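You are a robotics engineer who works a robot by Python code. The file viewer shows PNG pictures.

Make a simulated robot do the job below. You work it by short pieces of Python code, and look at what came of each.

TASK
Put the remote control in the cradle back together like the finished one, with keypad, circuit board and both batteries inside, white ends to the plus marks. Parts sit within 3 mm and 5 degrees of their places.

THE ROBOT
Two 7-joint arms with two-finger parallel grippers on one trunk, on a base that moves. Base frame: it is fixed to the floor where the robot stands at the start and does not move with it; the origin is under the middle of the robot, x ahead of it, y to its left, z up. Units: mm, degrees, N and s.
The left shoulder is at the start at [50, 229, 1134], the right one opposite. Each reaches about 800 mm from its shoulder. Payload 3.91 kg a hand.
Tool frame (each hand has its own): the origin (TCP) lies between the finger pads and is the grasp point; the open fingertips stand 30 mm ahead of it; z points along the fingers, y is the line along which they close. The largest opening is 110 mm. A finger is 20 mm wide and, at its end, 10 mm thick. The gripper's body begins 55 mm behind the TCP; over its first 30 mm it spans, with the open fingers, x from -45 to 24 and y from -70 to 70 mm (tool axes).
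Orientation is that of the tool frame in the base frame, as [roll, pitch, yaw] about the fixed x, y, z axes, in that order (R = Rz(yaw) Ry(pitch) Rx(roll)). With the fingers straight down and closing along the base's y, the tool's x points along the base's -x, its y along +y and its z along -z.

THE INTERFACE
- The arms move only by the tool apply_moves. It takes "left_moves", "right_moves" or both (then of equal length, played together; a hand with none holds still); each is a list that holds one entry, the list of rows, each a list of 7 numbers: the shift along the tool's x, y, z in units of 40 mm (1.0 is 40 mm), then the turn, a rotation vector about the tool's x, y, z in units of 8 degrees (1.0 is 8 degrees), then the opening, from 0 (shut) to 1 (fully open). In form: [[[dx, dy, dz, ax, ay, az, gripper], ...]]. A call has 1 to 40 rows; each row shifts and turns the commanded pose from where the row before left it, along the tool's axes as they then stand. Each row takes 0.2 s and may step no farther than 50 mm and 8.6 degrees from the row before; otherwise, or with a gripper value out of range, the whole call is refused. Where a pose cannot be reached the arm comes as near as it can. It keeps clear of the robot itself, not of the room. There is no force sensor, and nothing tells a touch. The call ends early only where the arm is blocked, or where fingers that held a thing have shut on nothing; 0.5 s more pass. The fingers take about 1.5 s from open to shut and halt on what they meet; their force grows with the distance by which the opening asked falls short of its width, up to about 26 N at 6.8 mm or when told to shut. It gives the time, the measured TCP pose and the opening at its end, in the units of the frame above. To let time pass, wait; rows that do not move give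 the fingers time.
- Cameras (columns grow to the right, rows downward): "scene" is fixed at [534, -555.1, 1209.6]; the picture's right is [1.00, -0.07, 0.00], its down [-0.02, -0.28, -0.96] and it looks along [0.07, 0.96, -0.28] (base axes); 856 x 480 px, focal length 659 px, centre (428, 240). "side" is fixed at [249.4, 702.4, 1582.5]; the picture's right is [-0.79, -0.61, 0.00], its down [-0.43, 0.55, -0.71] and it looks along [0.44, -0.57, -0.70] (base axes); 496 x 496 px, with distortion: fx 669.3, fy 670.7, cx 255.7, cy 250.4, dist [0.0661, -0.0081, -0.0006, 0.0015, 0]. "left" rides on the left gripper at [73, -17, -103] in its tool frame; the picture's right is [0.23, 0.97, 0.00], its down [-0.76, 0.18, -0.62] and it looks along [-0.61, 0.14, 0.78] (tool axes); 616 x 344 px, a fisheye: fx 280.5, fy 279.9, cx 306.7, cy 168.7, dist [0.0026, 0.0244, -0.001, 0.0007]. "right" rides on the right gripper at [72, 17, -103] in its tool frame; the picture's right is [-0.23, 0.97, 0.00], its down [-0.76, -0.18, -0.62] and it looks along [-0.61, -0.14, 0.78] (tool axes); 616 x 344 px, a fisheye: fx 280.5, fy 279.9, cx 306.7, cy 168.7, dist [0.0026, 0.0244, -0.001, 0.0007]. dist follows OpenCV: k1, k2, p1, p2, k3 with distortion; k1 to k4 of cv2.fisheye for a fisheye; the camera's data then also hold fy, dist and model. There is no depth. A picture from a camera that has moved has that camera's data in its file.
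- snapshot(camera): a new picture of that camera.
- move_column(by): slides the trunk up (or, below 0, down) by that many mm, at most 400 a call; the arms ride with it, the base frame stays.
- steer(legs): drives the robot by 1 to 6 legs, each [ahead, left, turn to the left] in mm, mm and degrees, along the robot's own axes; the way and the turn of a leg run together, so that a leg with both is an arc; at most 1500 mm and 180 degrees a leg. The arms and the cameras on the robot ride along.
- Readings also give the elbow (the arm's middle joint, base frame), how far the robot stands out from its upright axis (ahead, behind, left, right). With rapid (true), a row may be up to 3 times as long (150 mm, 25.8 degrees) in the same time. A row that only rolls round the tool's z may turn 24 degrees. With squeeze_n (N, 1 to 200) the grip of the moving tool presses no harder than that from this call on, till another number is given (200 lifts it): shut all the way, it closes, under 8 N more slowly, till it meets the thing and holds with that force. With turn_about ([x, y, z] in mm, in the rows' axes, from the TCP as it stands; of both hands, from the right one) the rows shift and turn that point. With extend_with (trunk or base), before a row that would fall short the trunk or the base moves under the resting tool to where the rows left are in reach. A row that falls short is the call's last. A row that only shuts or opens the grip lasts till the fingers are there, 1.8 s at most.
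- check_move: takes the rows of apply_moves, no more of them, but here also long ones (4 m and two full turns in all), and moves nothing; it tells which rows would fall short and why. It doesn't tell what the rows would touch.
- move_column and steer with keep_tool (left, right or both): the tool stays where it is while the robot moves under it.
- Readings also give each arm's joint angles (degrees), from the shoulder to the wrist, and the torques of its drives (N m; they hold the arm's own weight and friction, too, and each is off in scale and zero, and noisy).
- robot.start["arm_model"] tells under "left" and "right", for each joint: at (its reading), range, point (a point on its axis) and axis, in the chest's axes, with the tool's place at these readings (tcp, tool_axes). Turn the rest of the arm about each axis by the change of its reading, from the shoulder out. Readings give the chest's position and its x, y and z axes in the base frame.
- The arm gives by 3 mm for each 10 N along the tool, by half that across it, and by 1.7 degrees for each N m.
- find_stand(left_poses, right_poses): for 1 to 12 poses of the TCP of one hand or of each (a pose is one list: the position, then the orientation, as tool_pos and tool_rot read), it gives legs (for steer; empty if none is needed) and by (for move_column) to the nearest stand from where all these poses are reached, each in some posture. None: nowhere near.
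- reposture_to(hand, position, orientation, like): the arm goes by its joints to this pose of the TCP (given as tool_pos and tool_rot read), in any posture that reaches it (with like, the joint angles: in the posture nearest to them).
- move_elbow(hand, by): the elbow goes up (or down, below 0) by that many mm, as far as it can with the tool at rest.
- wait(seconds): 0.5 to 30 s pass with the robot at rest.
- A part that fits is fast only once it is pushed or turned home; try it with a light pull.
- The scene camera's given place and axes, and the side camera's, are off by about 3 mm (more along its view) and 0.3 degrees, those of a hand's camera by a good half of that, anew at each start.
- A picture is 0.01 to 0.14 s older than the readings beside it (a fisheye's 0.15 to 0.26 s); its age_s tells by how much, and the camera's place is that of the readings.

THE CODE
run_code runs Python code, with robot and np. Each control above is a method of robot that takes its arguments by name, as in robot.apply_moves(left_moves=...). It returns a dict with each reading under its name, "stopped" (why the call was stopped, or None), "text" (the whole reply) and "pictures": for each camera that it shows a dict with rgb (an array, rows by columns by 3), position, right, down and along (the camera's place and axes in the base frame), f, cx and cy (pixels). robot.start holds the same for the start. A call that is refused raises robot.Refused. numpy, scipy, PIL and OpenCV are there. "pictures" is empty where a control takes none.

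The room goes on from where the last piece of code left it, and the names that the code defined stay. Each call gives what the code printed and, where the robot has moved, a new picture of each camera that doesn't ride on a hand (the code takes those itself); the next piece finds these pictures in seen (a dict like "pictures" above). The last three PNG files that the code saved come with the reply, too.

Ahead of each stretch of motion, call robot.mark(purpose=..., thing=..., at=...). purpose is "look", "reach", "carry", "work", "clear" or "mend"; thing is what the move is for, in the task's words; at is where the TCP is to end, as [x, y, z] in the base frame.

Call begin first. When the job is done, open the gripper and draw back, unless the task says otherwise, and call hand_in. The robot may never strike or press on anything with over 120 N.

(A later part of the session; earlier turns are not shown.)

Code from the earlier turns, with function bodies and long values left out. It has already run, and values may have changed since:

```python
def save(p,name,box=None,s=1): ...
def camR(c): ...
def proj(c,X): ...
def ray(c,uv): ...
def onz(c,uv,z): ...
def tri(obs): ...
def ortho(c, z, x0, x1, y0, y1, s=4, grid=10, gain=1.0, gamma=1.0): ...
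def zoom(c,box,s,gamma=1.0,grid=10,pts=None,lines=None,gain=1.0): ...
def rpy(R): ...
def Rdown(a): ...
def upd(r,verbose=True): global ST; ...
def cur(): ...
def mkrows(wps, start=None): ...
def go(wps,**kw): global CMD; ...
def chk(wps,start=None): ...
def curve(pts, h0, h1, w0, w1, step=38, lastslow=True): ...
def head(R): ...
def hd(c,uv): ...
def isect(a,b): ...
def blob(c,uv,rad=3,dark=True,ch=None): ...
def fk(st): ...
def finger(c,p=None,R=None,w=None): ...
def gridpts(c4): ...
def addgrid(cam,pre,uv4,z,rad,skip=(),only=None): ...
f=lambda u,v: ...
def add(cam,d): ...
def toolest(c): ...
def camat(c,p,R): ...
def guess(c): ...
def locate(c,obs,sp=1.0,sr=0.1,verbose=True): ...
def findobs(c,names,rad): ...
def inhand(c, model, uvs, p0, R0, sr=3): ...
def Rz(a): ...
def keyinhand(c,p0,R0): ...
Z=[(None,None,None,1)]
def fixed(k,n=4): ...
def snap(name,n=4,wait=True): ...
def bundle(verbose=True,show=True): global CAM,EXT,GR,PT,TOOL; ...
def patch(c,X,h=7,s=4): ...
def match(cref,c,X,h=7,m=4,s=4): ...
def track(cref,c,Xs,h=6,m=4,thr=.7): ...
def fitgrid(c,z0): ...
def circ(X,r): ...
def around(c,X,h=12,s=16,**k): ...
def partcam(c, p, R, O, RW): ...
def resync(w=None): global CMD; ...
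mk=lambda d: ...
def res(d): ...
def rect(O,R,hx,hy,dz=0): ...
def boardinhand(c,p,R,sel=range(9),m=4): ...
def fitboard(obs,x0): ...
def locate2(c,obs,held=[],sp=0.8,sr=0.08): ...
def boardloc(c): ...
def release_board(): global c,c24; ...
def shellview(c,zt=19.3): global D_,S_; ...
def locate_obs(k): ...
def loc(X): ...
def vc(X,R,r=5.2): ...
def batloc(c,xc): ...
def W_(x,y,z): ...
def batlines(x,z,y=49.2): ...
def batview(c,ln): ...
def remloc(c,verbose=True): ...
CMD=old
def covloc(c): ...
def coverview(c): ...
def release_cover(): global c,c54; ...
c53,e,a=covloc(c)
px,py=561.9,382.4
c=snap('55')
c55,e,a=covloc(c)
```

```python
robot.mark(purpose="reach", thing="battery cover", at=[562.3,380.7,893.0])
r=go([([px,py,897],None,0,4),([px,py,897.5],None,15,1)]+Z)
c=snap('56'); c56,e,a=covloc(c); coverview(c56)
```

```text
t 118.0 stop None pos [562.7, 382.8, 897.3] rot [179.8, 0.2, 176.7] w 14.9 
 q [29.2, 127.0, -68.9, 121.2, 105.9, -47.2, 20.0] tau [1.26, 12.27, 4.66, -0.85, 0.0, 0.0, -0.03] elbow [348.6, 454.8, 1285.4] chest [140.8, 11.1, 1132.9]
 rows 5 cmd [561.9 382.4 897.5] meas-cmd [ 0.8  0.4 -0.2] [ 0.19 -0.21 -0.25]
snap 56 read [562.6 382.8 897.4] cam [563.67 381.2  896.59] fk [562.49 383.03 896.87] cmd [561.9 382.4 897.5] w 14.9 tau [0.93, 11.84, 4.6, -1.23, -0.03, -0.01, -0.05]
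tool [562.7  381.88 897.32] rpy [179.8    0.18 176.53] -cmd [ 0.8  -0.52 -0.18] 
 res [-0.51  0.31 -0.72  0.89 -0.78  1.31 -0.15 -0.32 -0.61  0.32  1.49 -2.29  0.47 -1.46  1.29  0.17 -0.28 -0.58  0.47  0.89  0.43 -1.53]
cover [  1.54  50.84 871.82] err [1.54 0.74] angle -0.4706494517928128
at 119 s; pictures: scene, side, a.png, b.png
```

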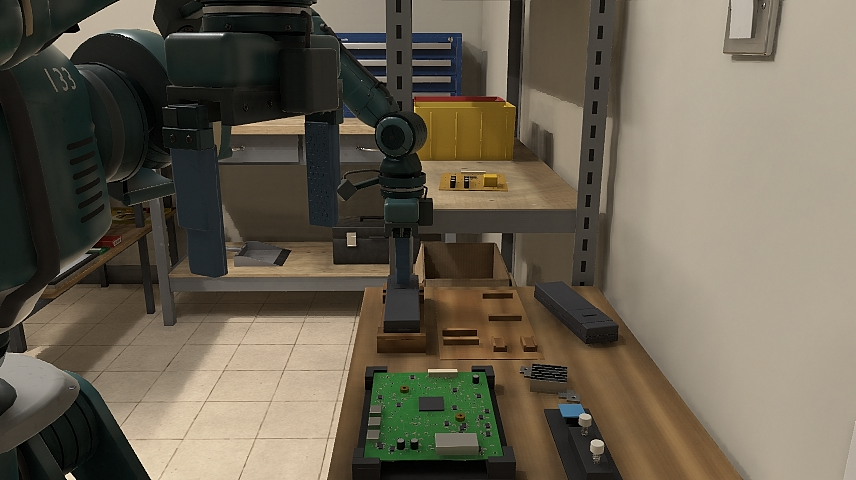

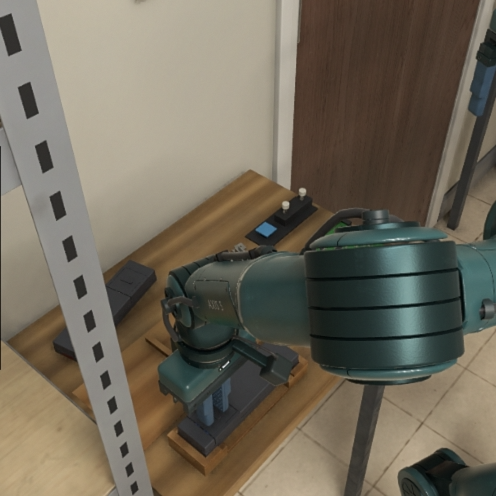

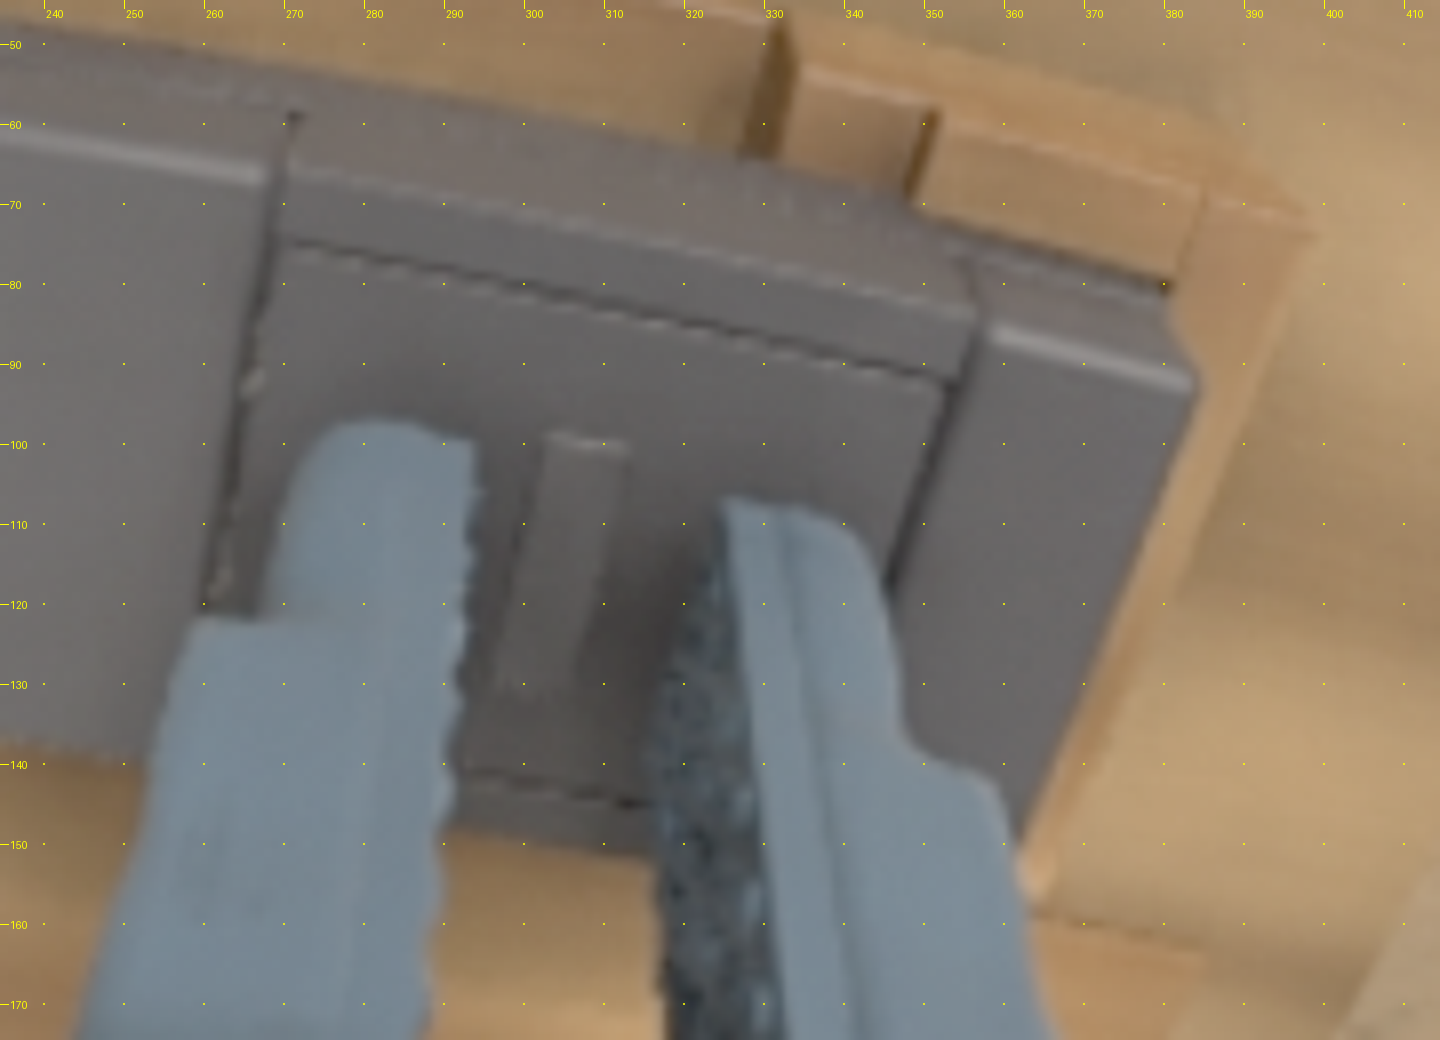

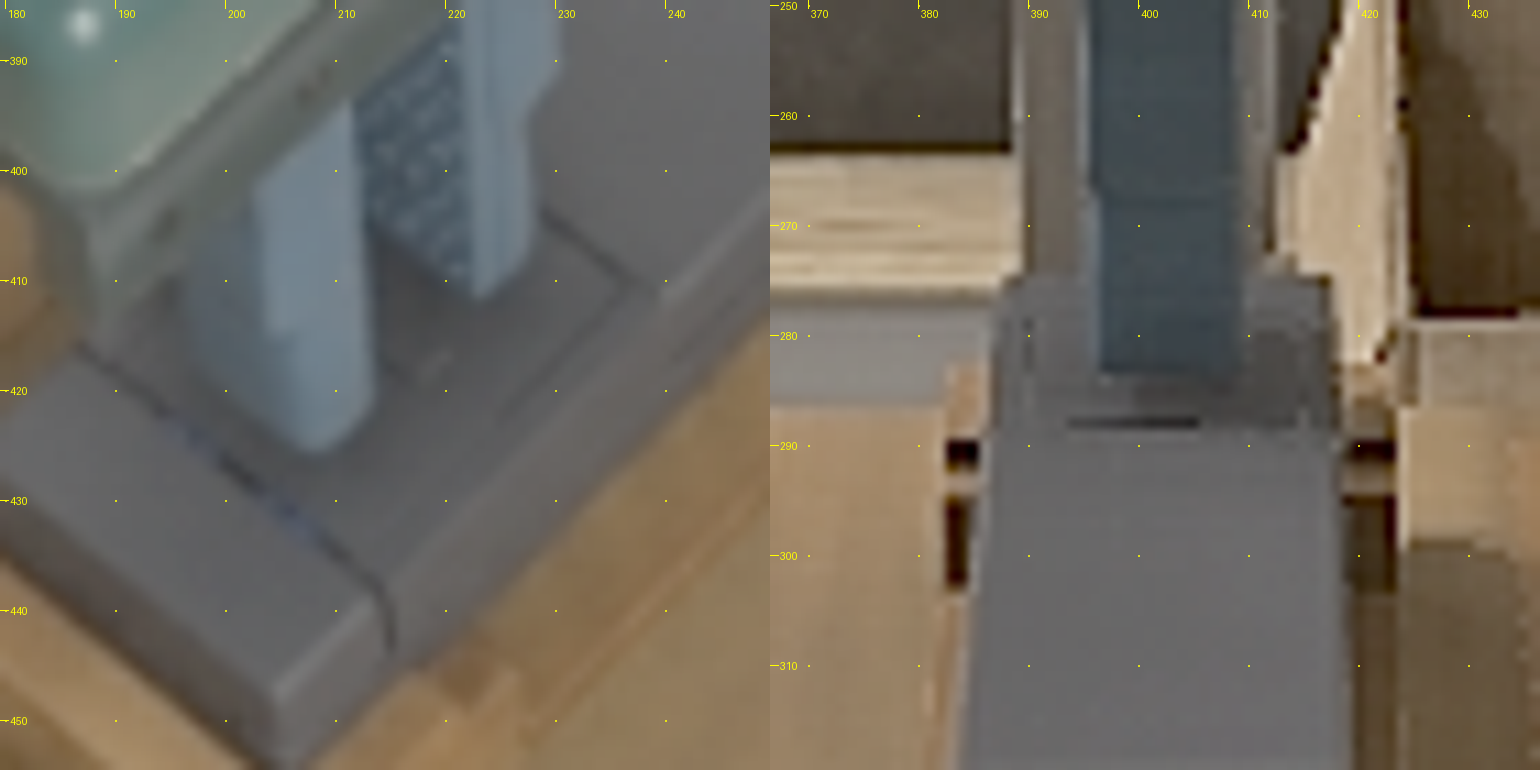

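```python
rib=np.mean([onz(c56,uv,864.4) for uv in [(303,99),(313,100.7),(305.8,131.5),(296.5,130)]],axis=0); print('rib',rib,loc(rib))
dy=float(np.clip(rib[1]-381.88,-1.5,1.5))
r=go([([px-.3,py+dy,892.4],None,15,2.6)]+Z+[(None,None,0,1)]+Z, squeeze_n=4)
c=snap('57'); c57,e,a=covloc(c); coverview(c57)
```

```text
rib [562.05 381.42 864.4 ] [ -0.23  50.47 864.4 ]
t 120.4 stop None pos [562.6, 381.6, 893.1] rot [179.7, 0.2, 176.7] w 5.6 
 q [28.8, 126.5, -69.1, 121.2, 105.0, -46.6, 20.8] tau [0.64, 11.1, 4.08, -0.75, 0.04, 0.05, -0.05] elbow [351.4, 453.3, 1285.3] chest [140.7, 10.9, 1132.9]
 rows 5 cmd [561.6  381.94 892.4 ] meas-cmd [ 1.   -0.34  0.7 ] [ 0.29 -0.22 -0.25]
snap 57 read [562.6 381.6 893.1] cam [561.83 379.36 893.58] fk [562.14 382.2  892.88] cmd [561.6  381.94 892.4 ] w 5.6 tau [0.84, 10.81, 4.01, -0.72, 0.02, 0.02, -0.06]
tool [562.62 381.13 893.08] rpy [179.76   0.13 176.68] -cmd [ 1.02 -0.81  0.68] 
 res [-0.45  0.51 -0.67  0.41 -0.06  0.73  0.56  1.05  0.39  1.39  0.98 -2.19 -0.17 -2.25 -0.2  -1.25  0.54  0.09 -0.14  0.37  0.91  0.14]
cover [  1.48  50.1  867.57] err [1.48 0.  ] angle -0.3247629942785131
at 121 s; pictures: scene, side, a.png, b.png
```

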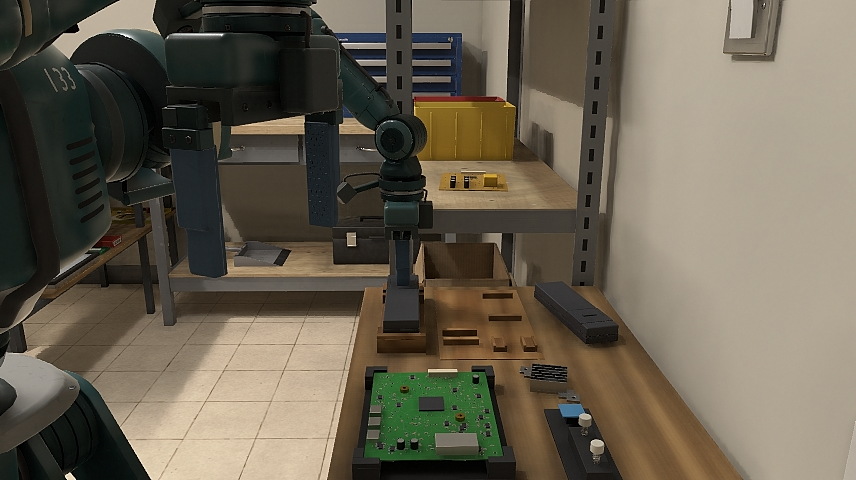

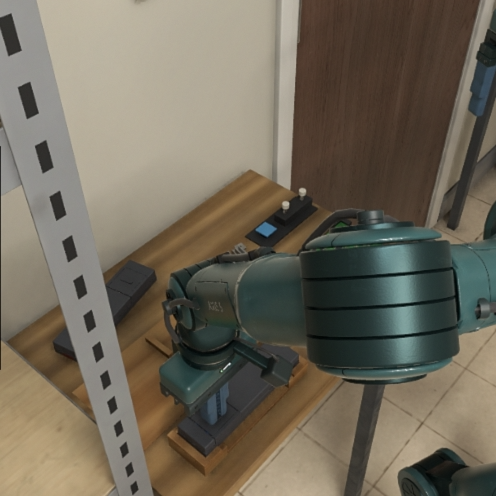

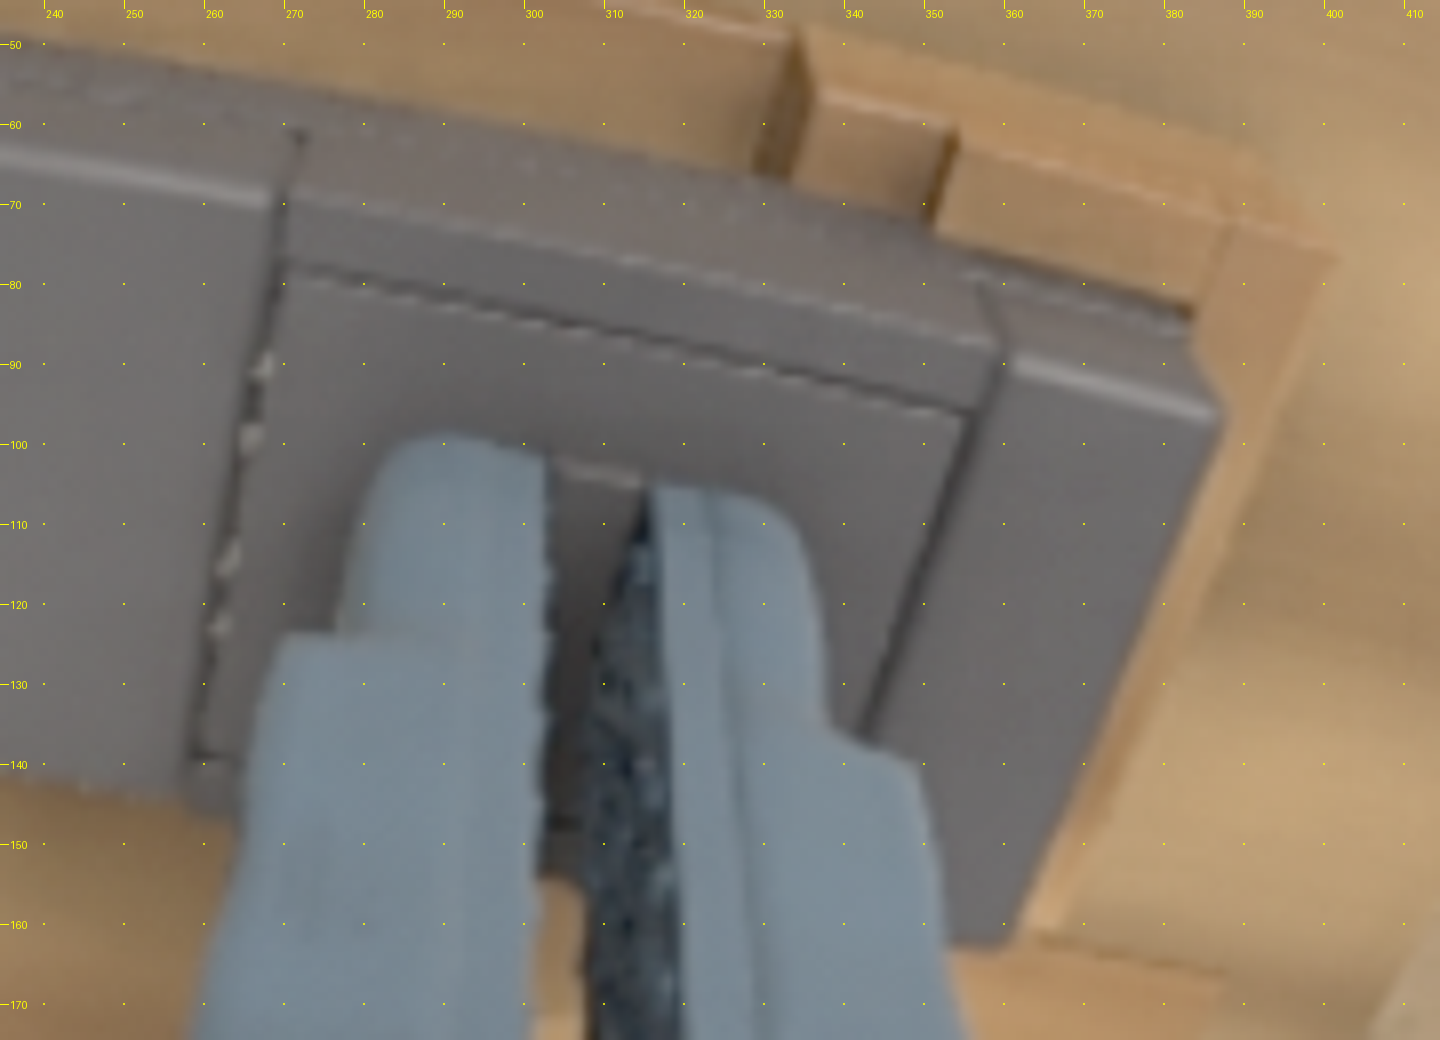

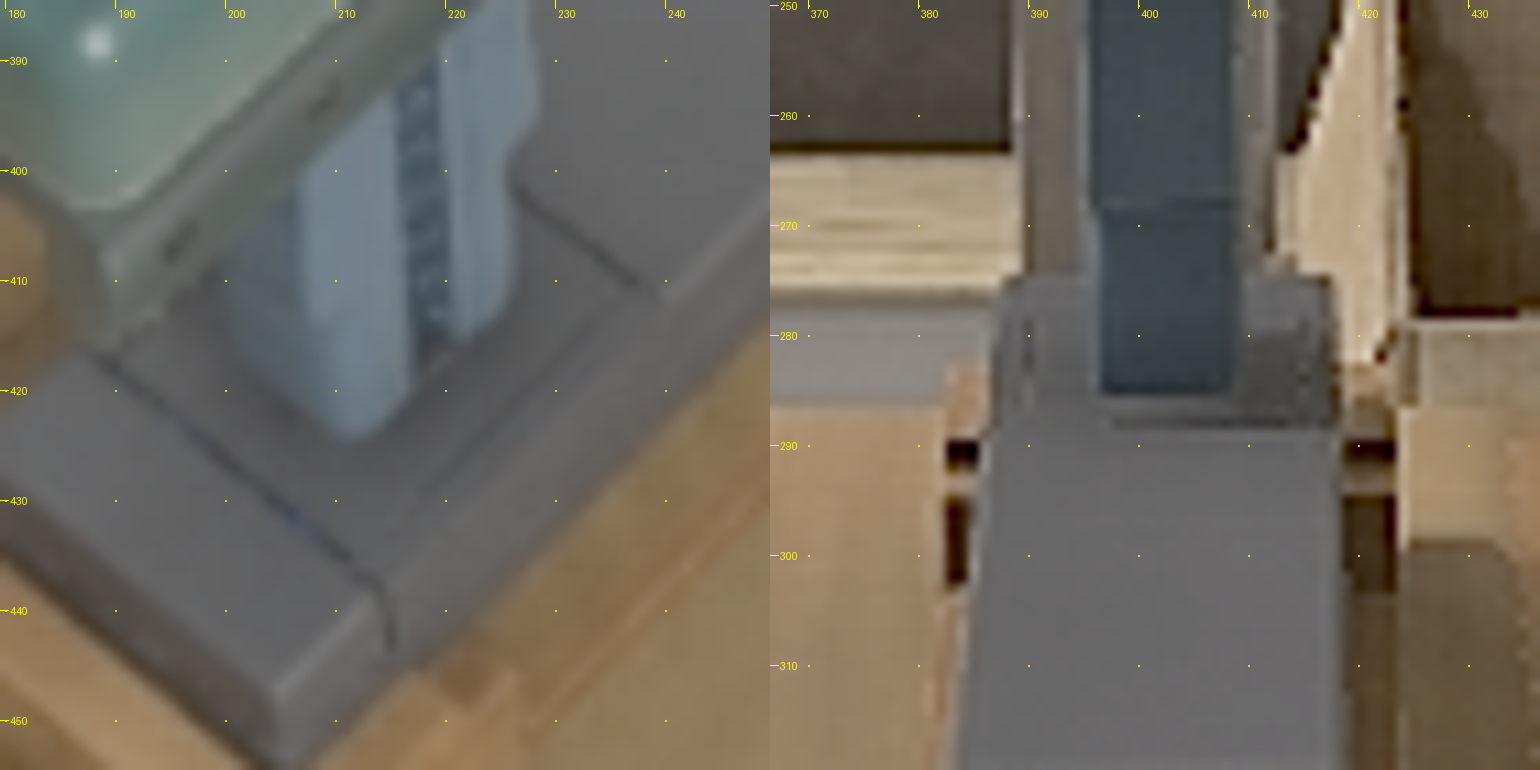

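```python
robot.mark(purpose="work", thing="battery cover", at=[562.5,381.2,896.0])
pz0=CMD['p'].copy()
r=go([(pz0+[0,0,3.5],None,0,1.8)])
c58=snap('58'); coverview(c58)
```

```text
t 121.7 stop None pos [561.0, 380.5, 894.3] rot [179.7, 0.2, 176.7] w 5.6 
 q [29.0, 126.8, -68.9, 121.4, 105.4, -46.9, 20.6] tau [1.61, 12.44, 5.04, -0.93, 0.07, -0.07, -0.07] elbow [348.1, 451.1, 1285.3] chest [140.8, 11.1, 1132.9]
 rows 2 cmd [561.6  381.94 895.9 ] meas-cmd [-0.6  -1.44 -1.6 ] [ 0.29 -0.22 -0.25]
snap 58 read [561.1 380.6 894.4] cam [561.15 379.77 895.48] fk [562.35 381.95 895.15] cmd [561.6  381.94 895.9 ] w 5.6 tau [1.33, 12.21, 4.71, -1.29, 0.0, 0.0, -0.07]
at 122 s; pictures: scene, side, a.png, b.png
```

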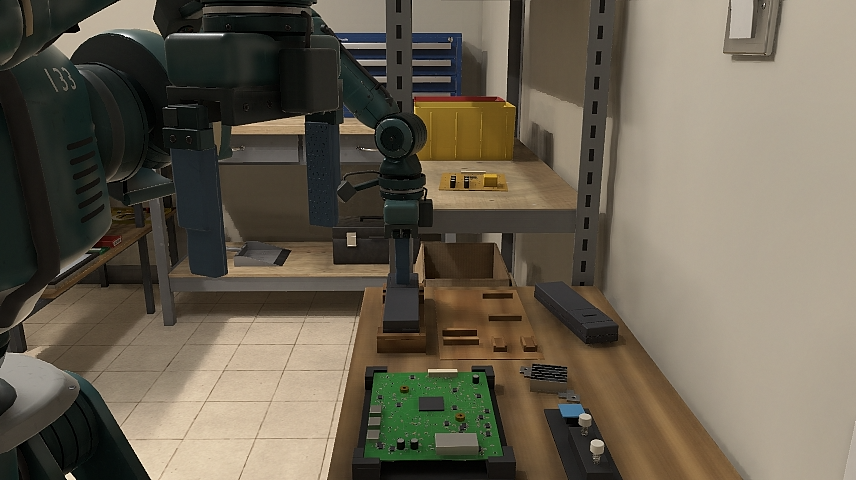

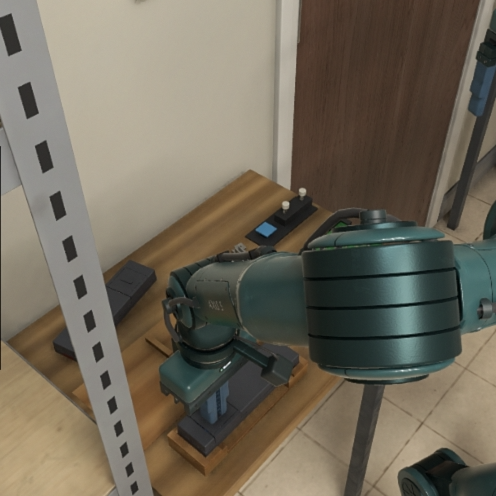

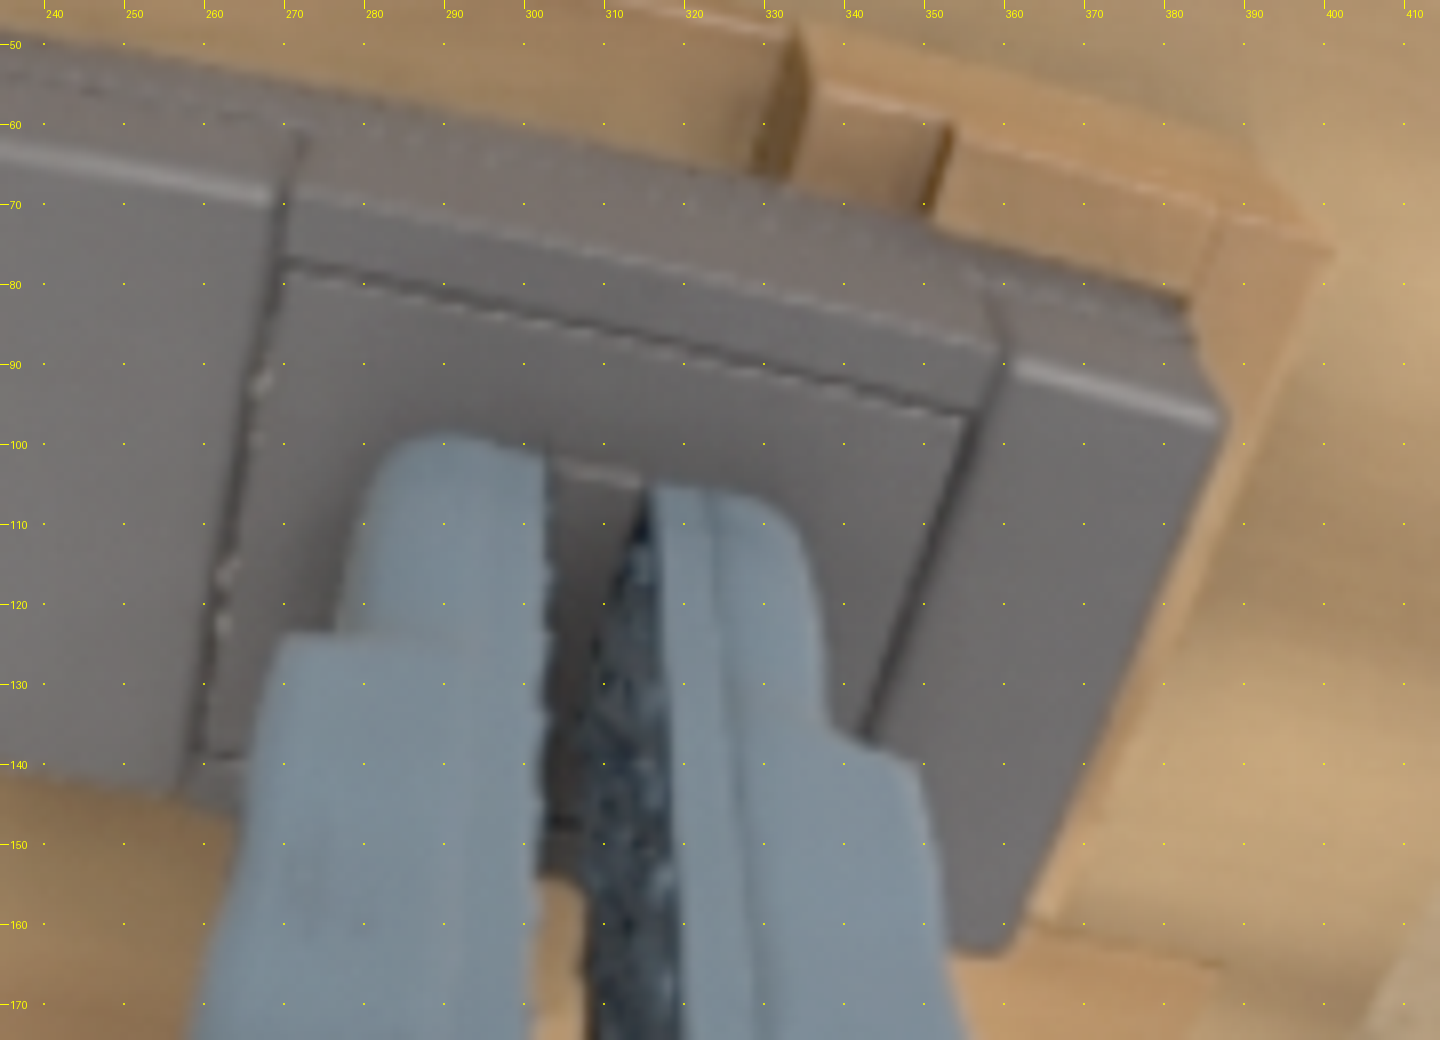

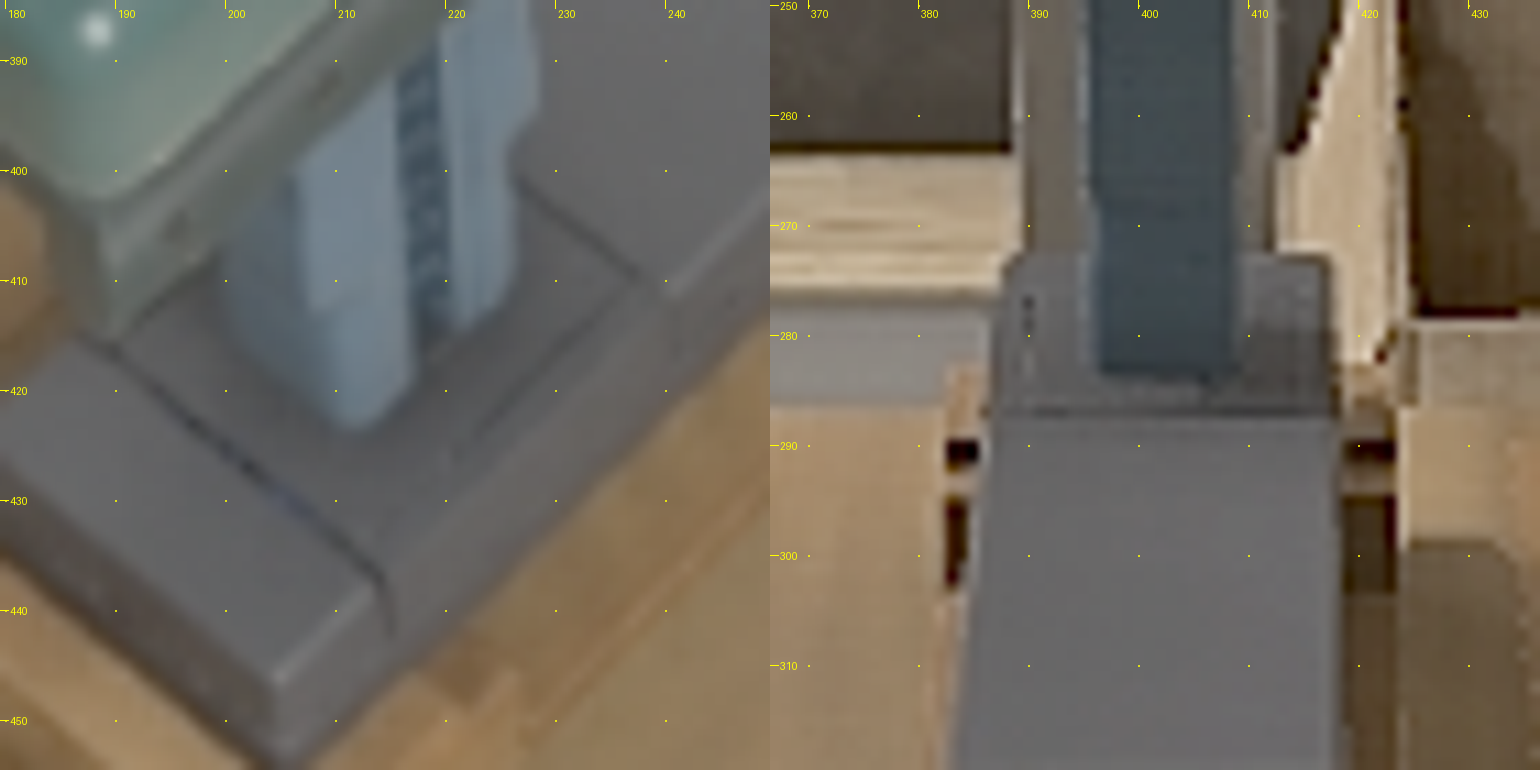

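```python
robot.mark(purpose="carry", thing="remote control", at=[562.5,381.2,893.0])
r=go([(pz0+[0,0,-0.4],None,0,2)])
robot.mark(purpose="clear", thing="remote control", at=[560,325,1000])
r=go([(None,None,16,1),(pz0+[0,0,12],None,20,13),([561.5,378,935],None,45,32),([561,358,975],None,80,24),([560,325,1000],None,110,22)]+Z, squeeze_n=200)
c59=snap('59')
save(zoom(c59,(130,0,480,200),4,1.0) ,'a.png') if False else None
```

```text
t 122.8 stop None pos [562.0, 381.5, 892.7] rot [179.7, 0.3, 176.7] w 5.6 
 q [28.7, 126.5, -69.1, 121.3, 104.9, -46.5, 20.9] tau [0.45, 9.48, 4.35, -0.01, 0.06, 0.15, -0.02] elbow [353.7, 451.4, 1286.3] chest [140.5, 10.9, 1133.0]
 rows 2 cmd [561.6  381.94 892.  ] meas-cmd [ 0.4  -0.44  0.7 ] [ 0.28 -0.32 -0.25]
t 125.1 stop None pos [559.6, 323.9, 999.1] rot [179.9, 0.4, 176.7] w 109.8 
 q [33.4, 135.1, -50.5, 128.1, 116.3, -63.1, 25.6] tau [1.49, 8.8, 4.61, -2.74, 0.07, 0.01, -0.09] elbow [309.4, 439.6, 1317.2] chest [139.6, 9.9, 1134.8]
 rows 8 cmd [ 560.  325. 1000.] meas-cmd [-0.4 -1.1 -0.9] [ 0.08 -0.4  -0.25]
snap 59 read [559.6 324.  999. ] cam [558.92 323.27 999.37] fk [558.56 324.52 999.9 ] cmd [ 560.  325. 1000.] w 109.8 tau [1.21, 9.03, 4.89, -2.45, -0.01, 0.02, -0.04]
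at 126 s; pictures: scene, side
```

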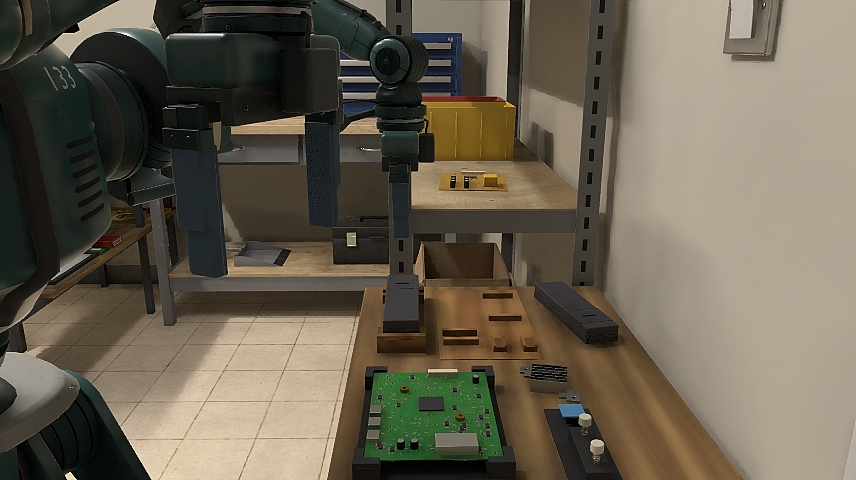

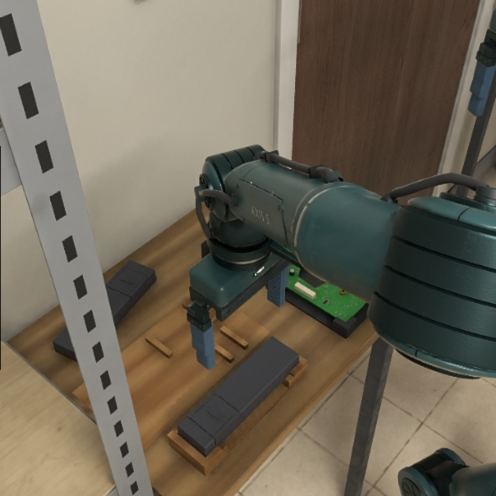

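```python
Dn=fixed('D',6);Sn=fixed('S',6)
rect=[W_(x,y,862.4) for x,y in [(-18.4,27.9),(18.4,27.9),(18.4,72.3),(-18.4,72.3),(-18.4,27.9)]]
save(zoom(c59,(130,0,480,260),4,0.7,grid=0),'a.png')
save(zoom(Sn,(365,262,630,365),6,0.6,grid=0,pts=rect[:4]),'b.png')
save(zoom(Dn,(40,250,320,485),5,0.7,grid=0,pts=rect[:4]),'c.png')
```

```text
at 126 s; pictures: a.png, b.png, c.png
```

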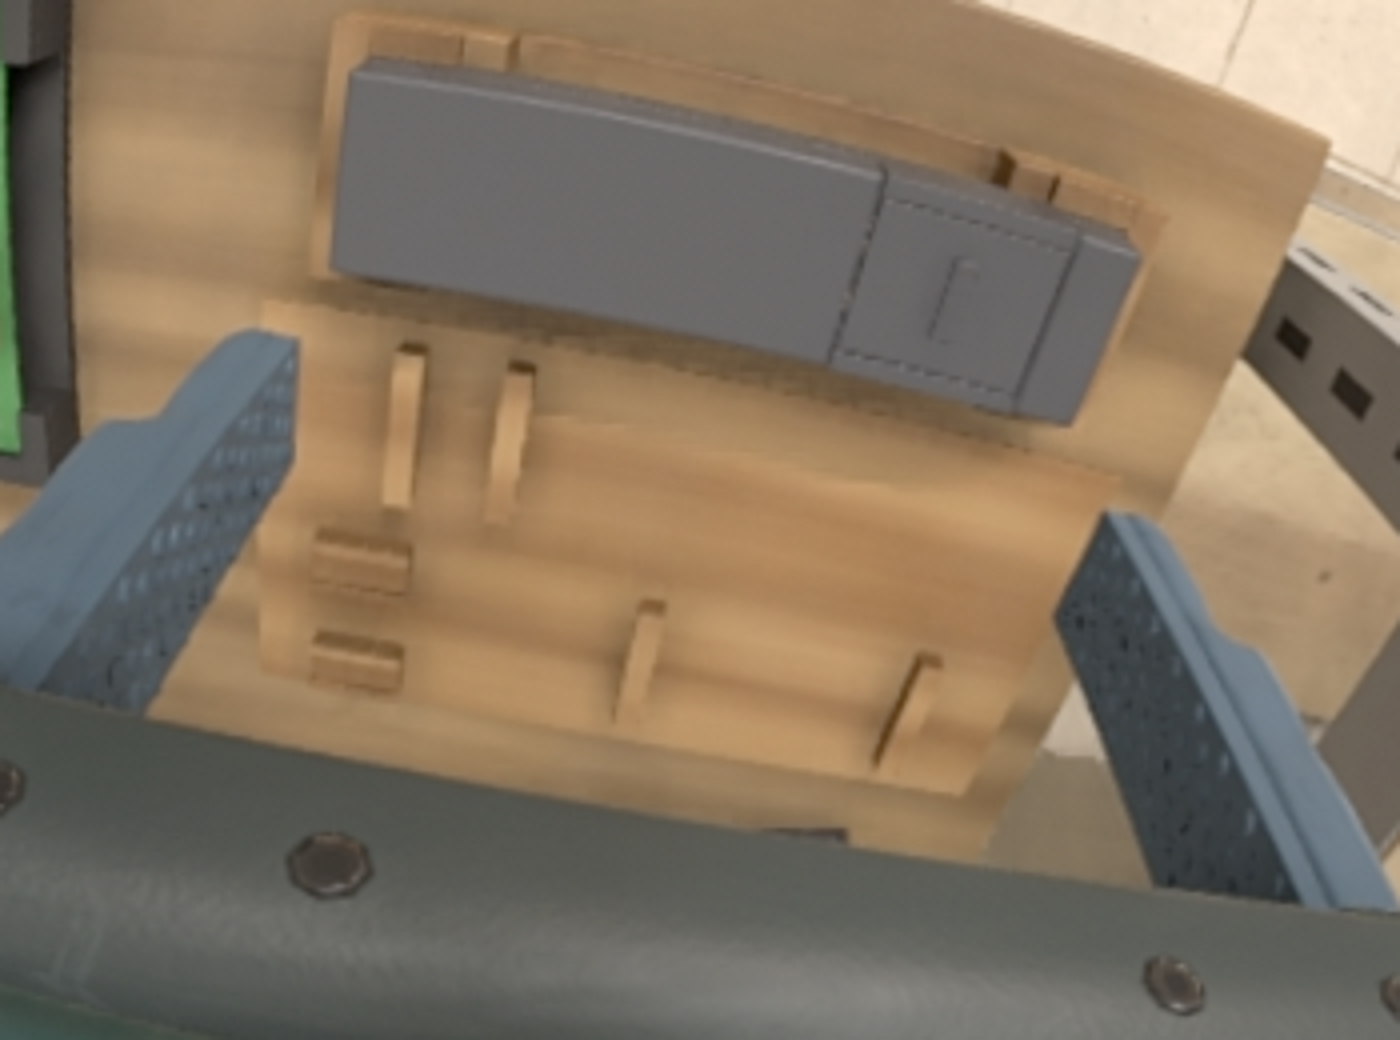

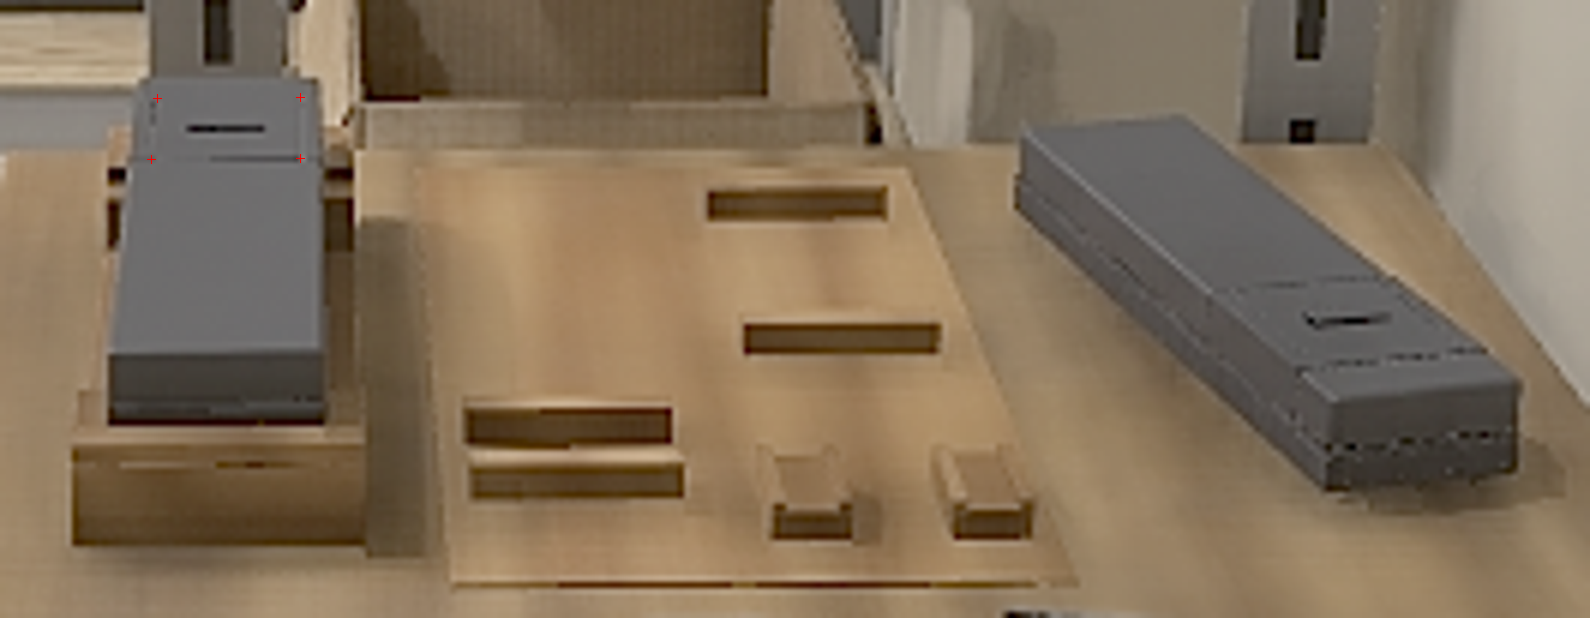

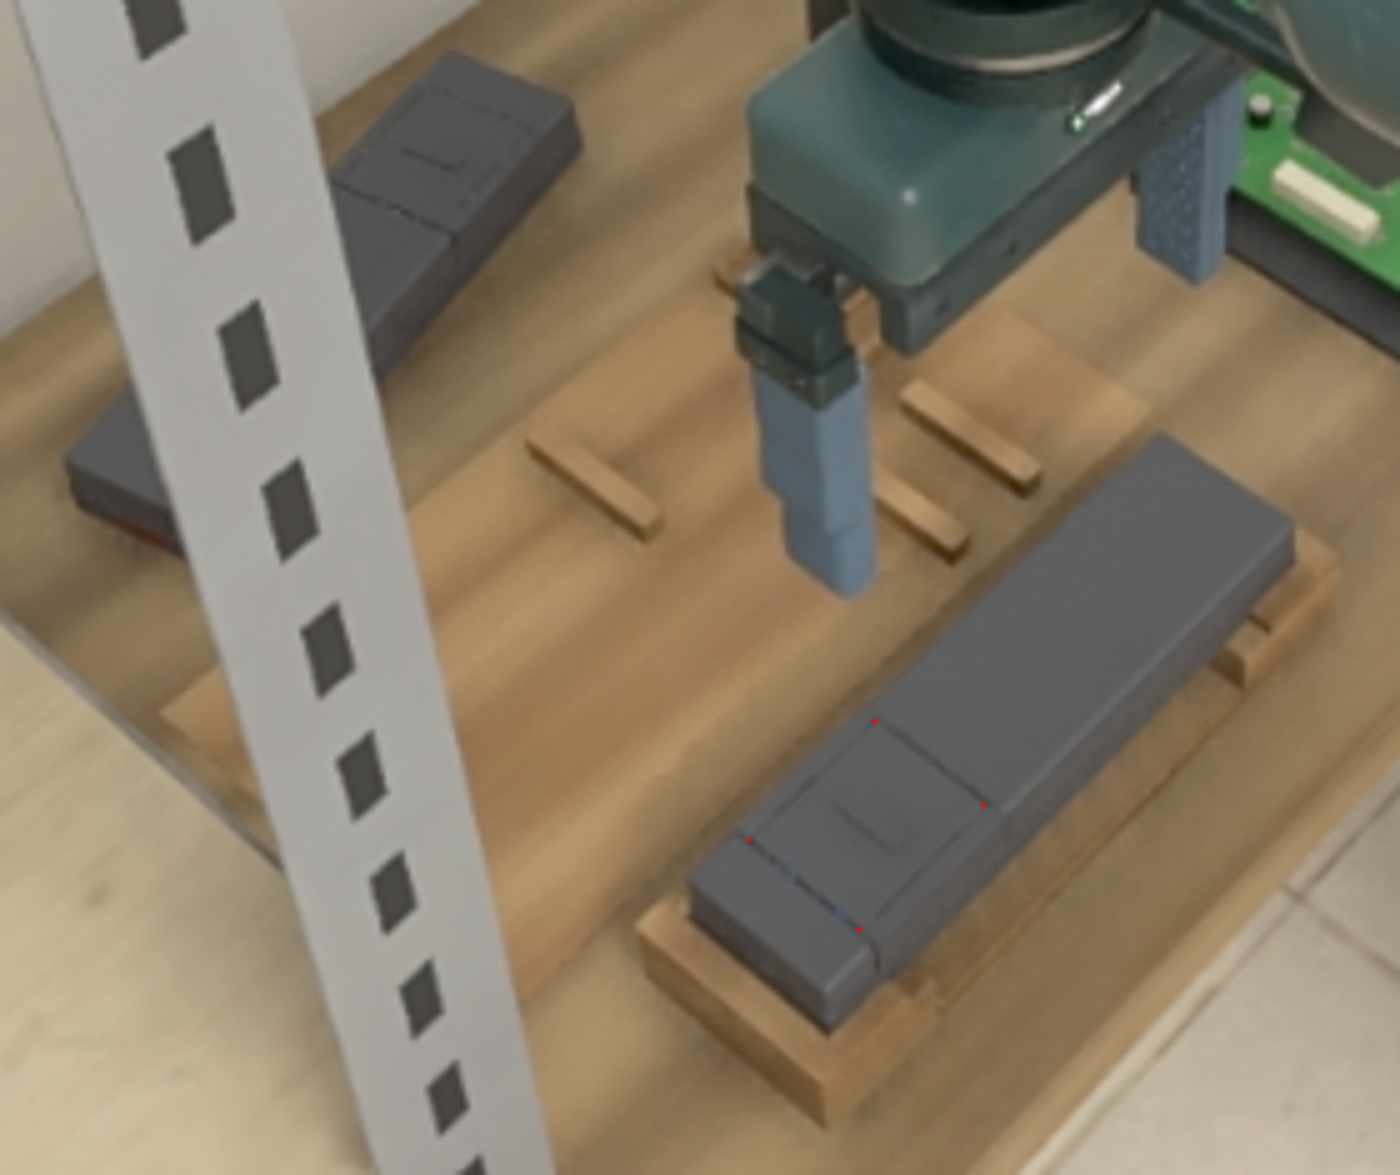

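Request:
hand_in()

```text
Handed in.
```

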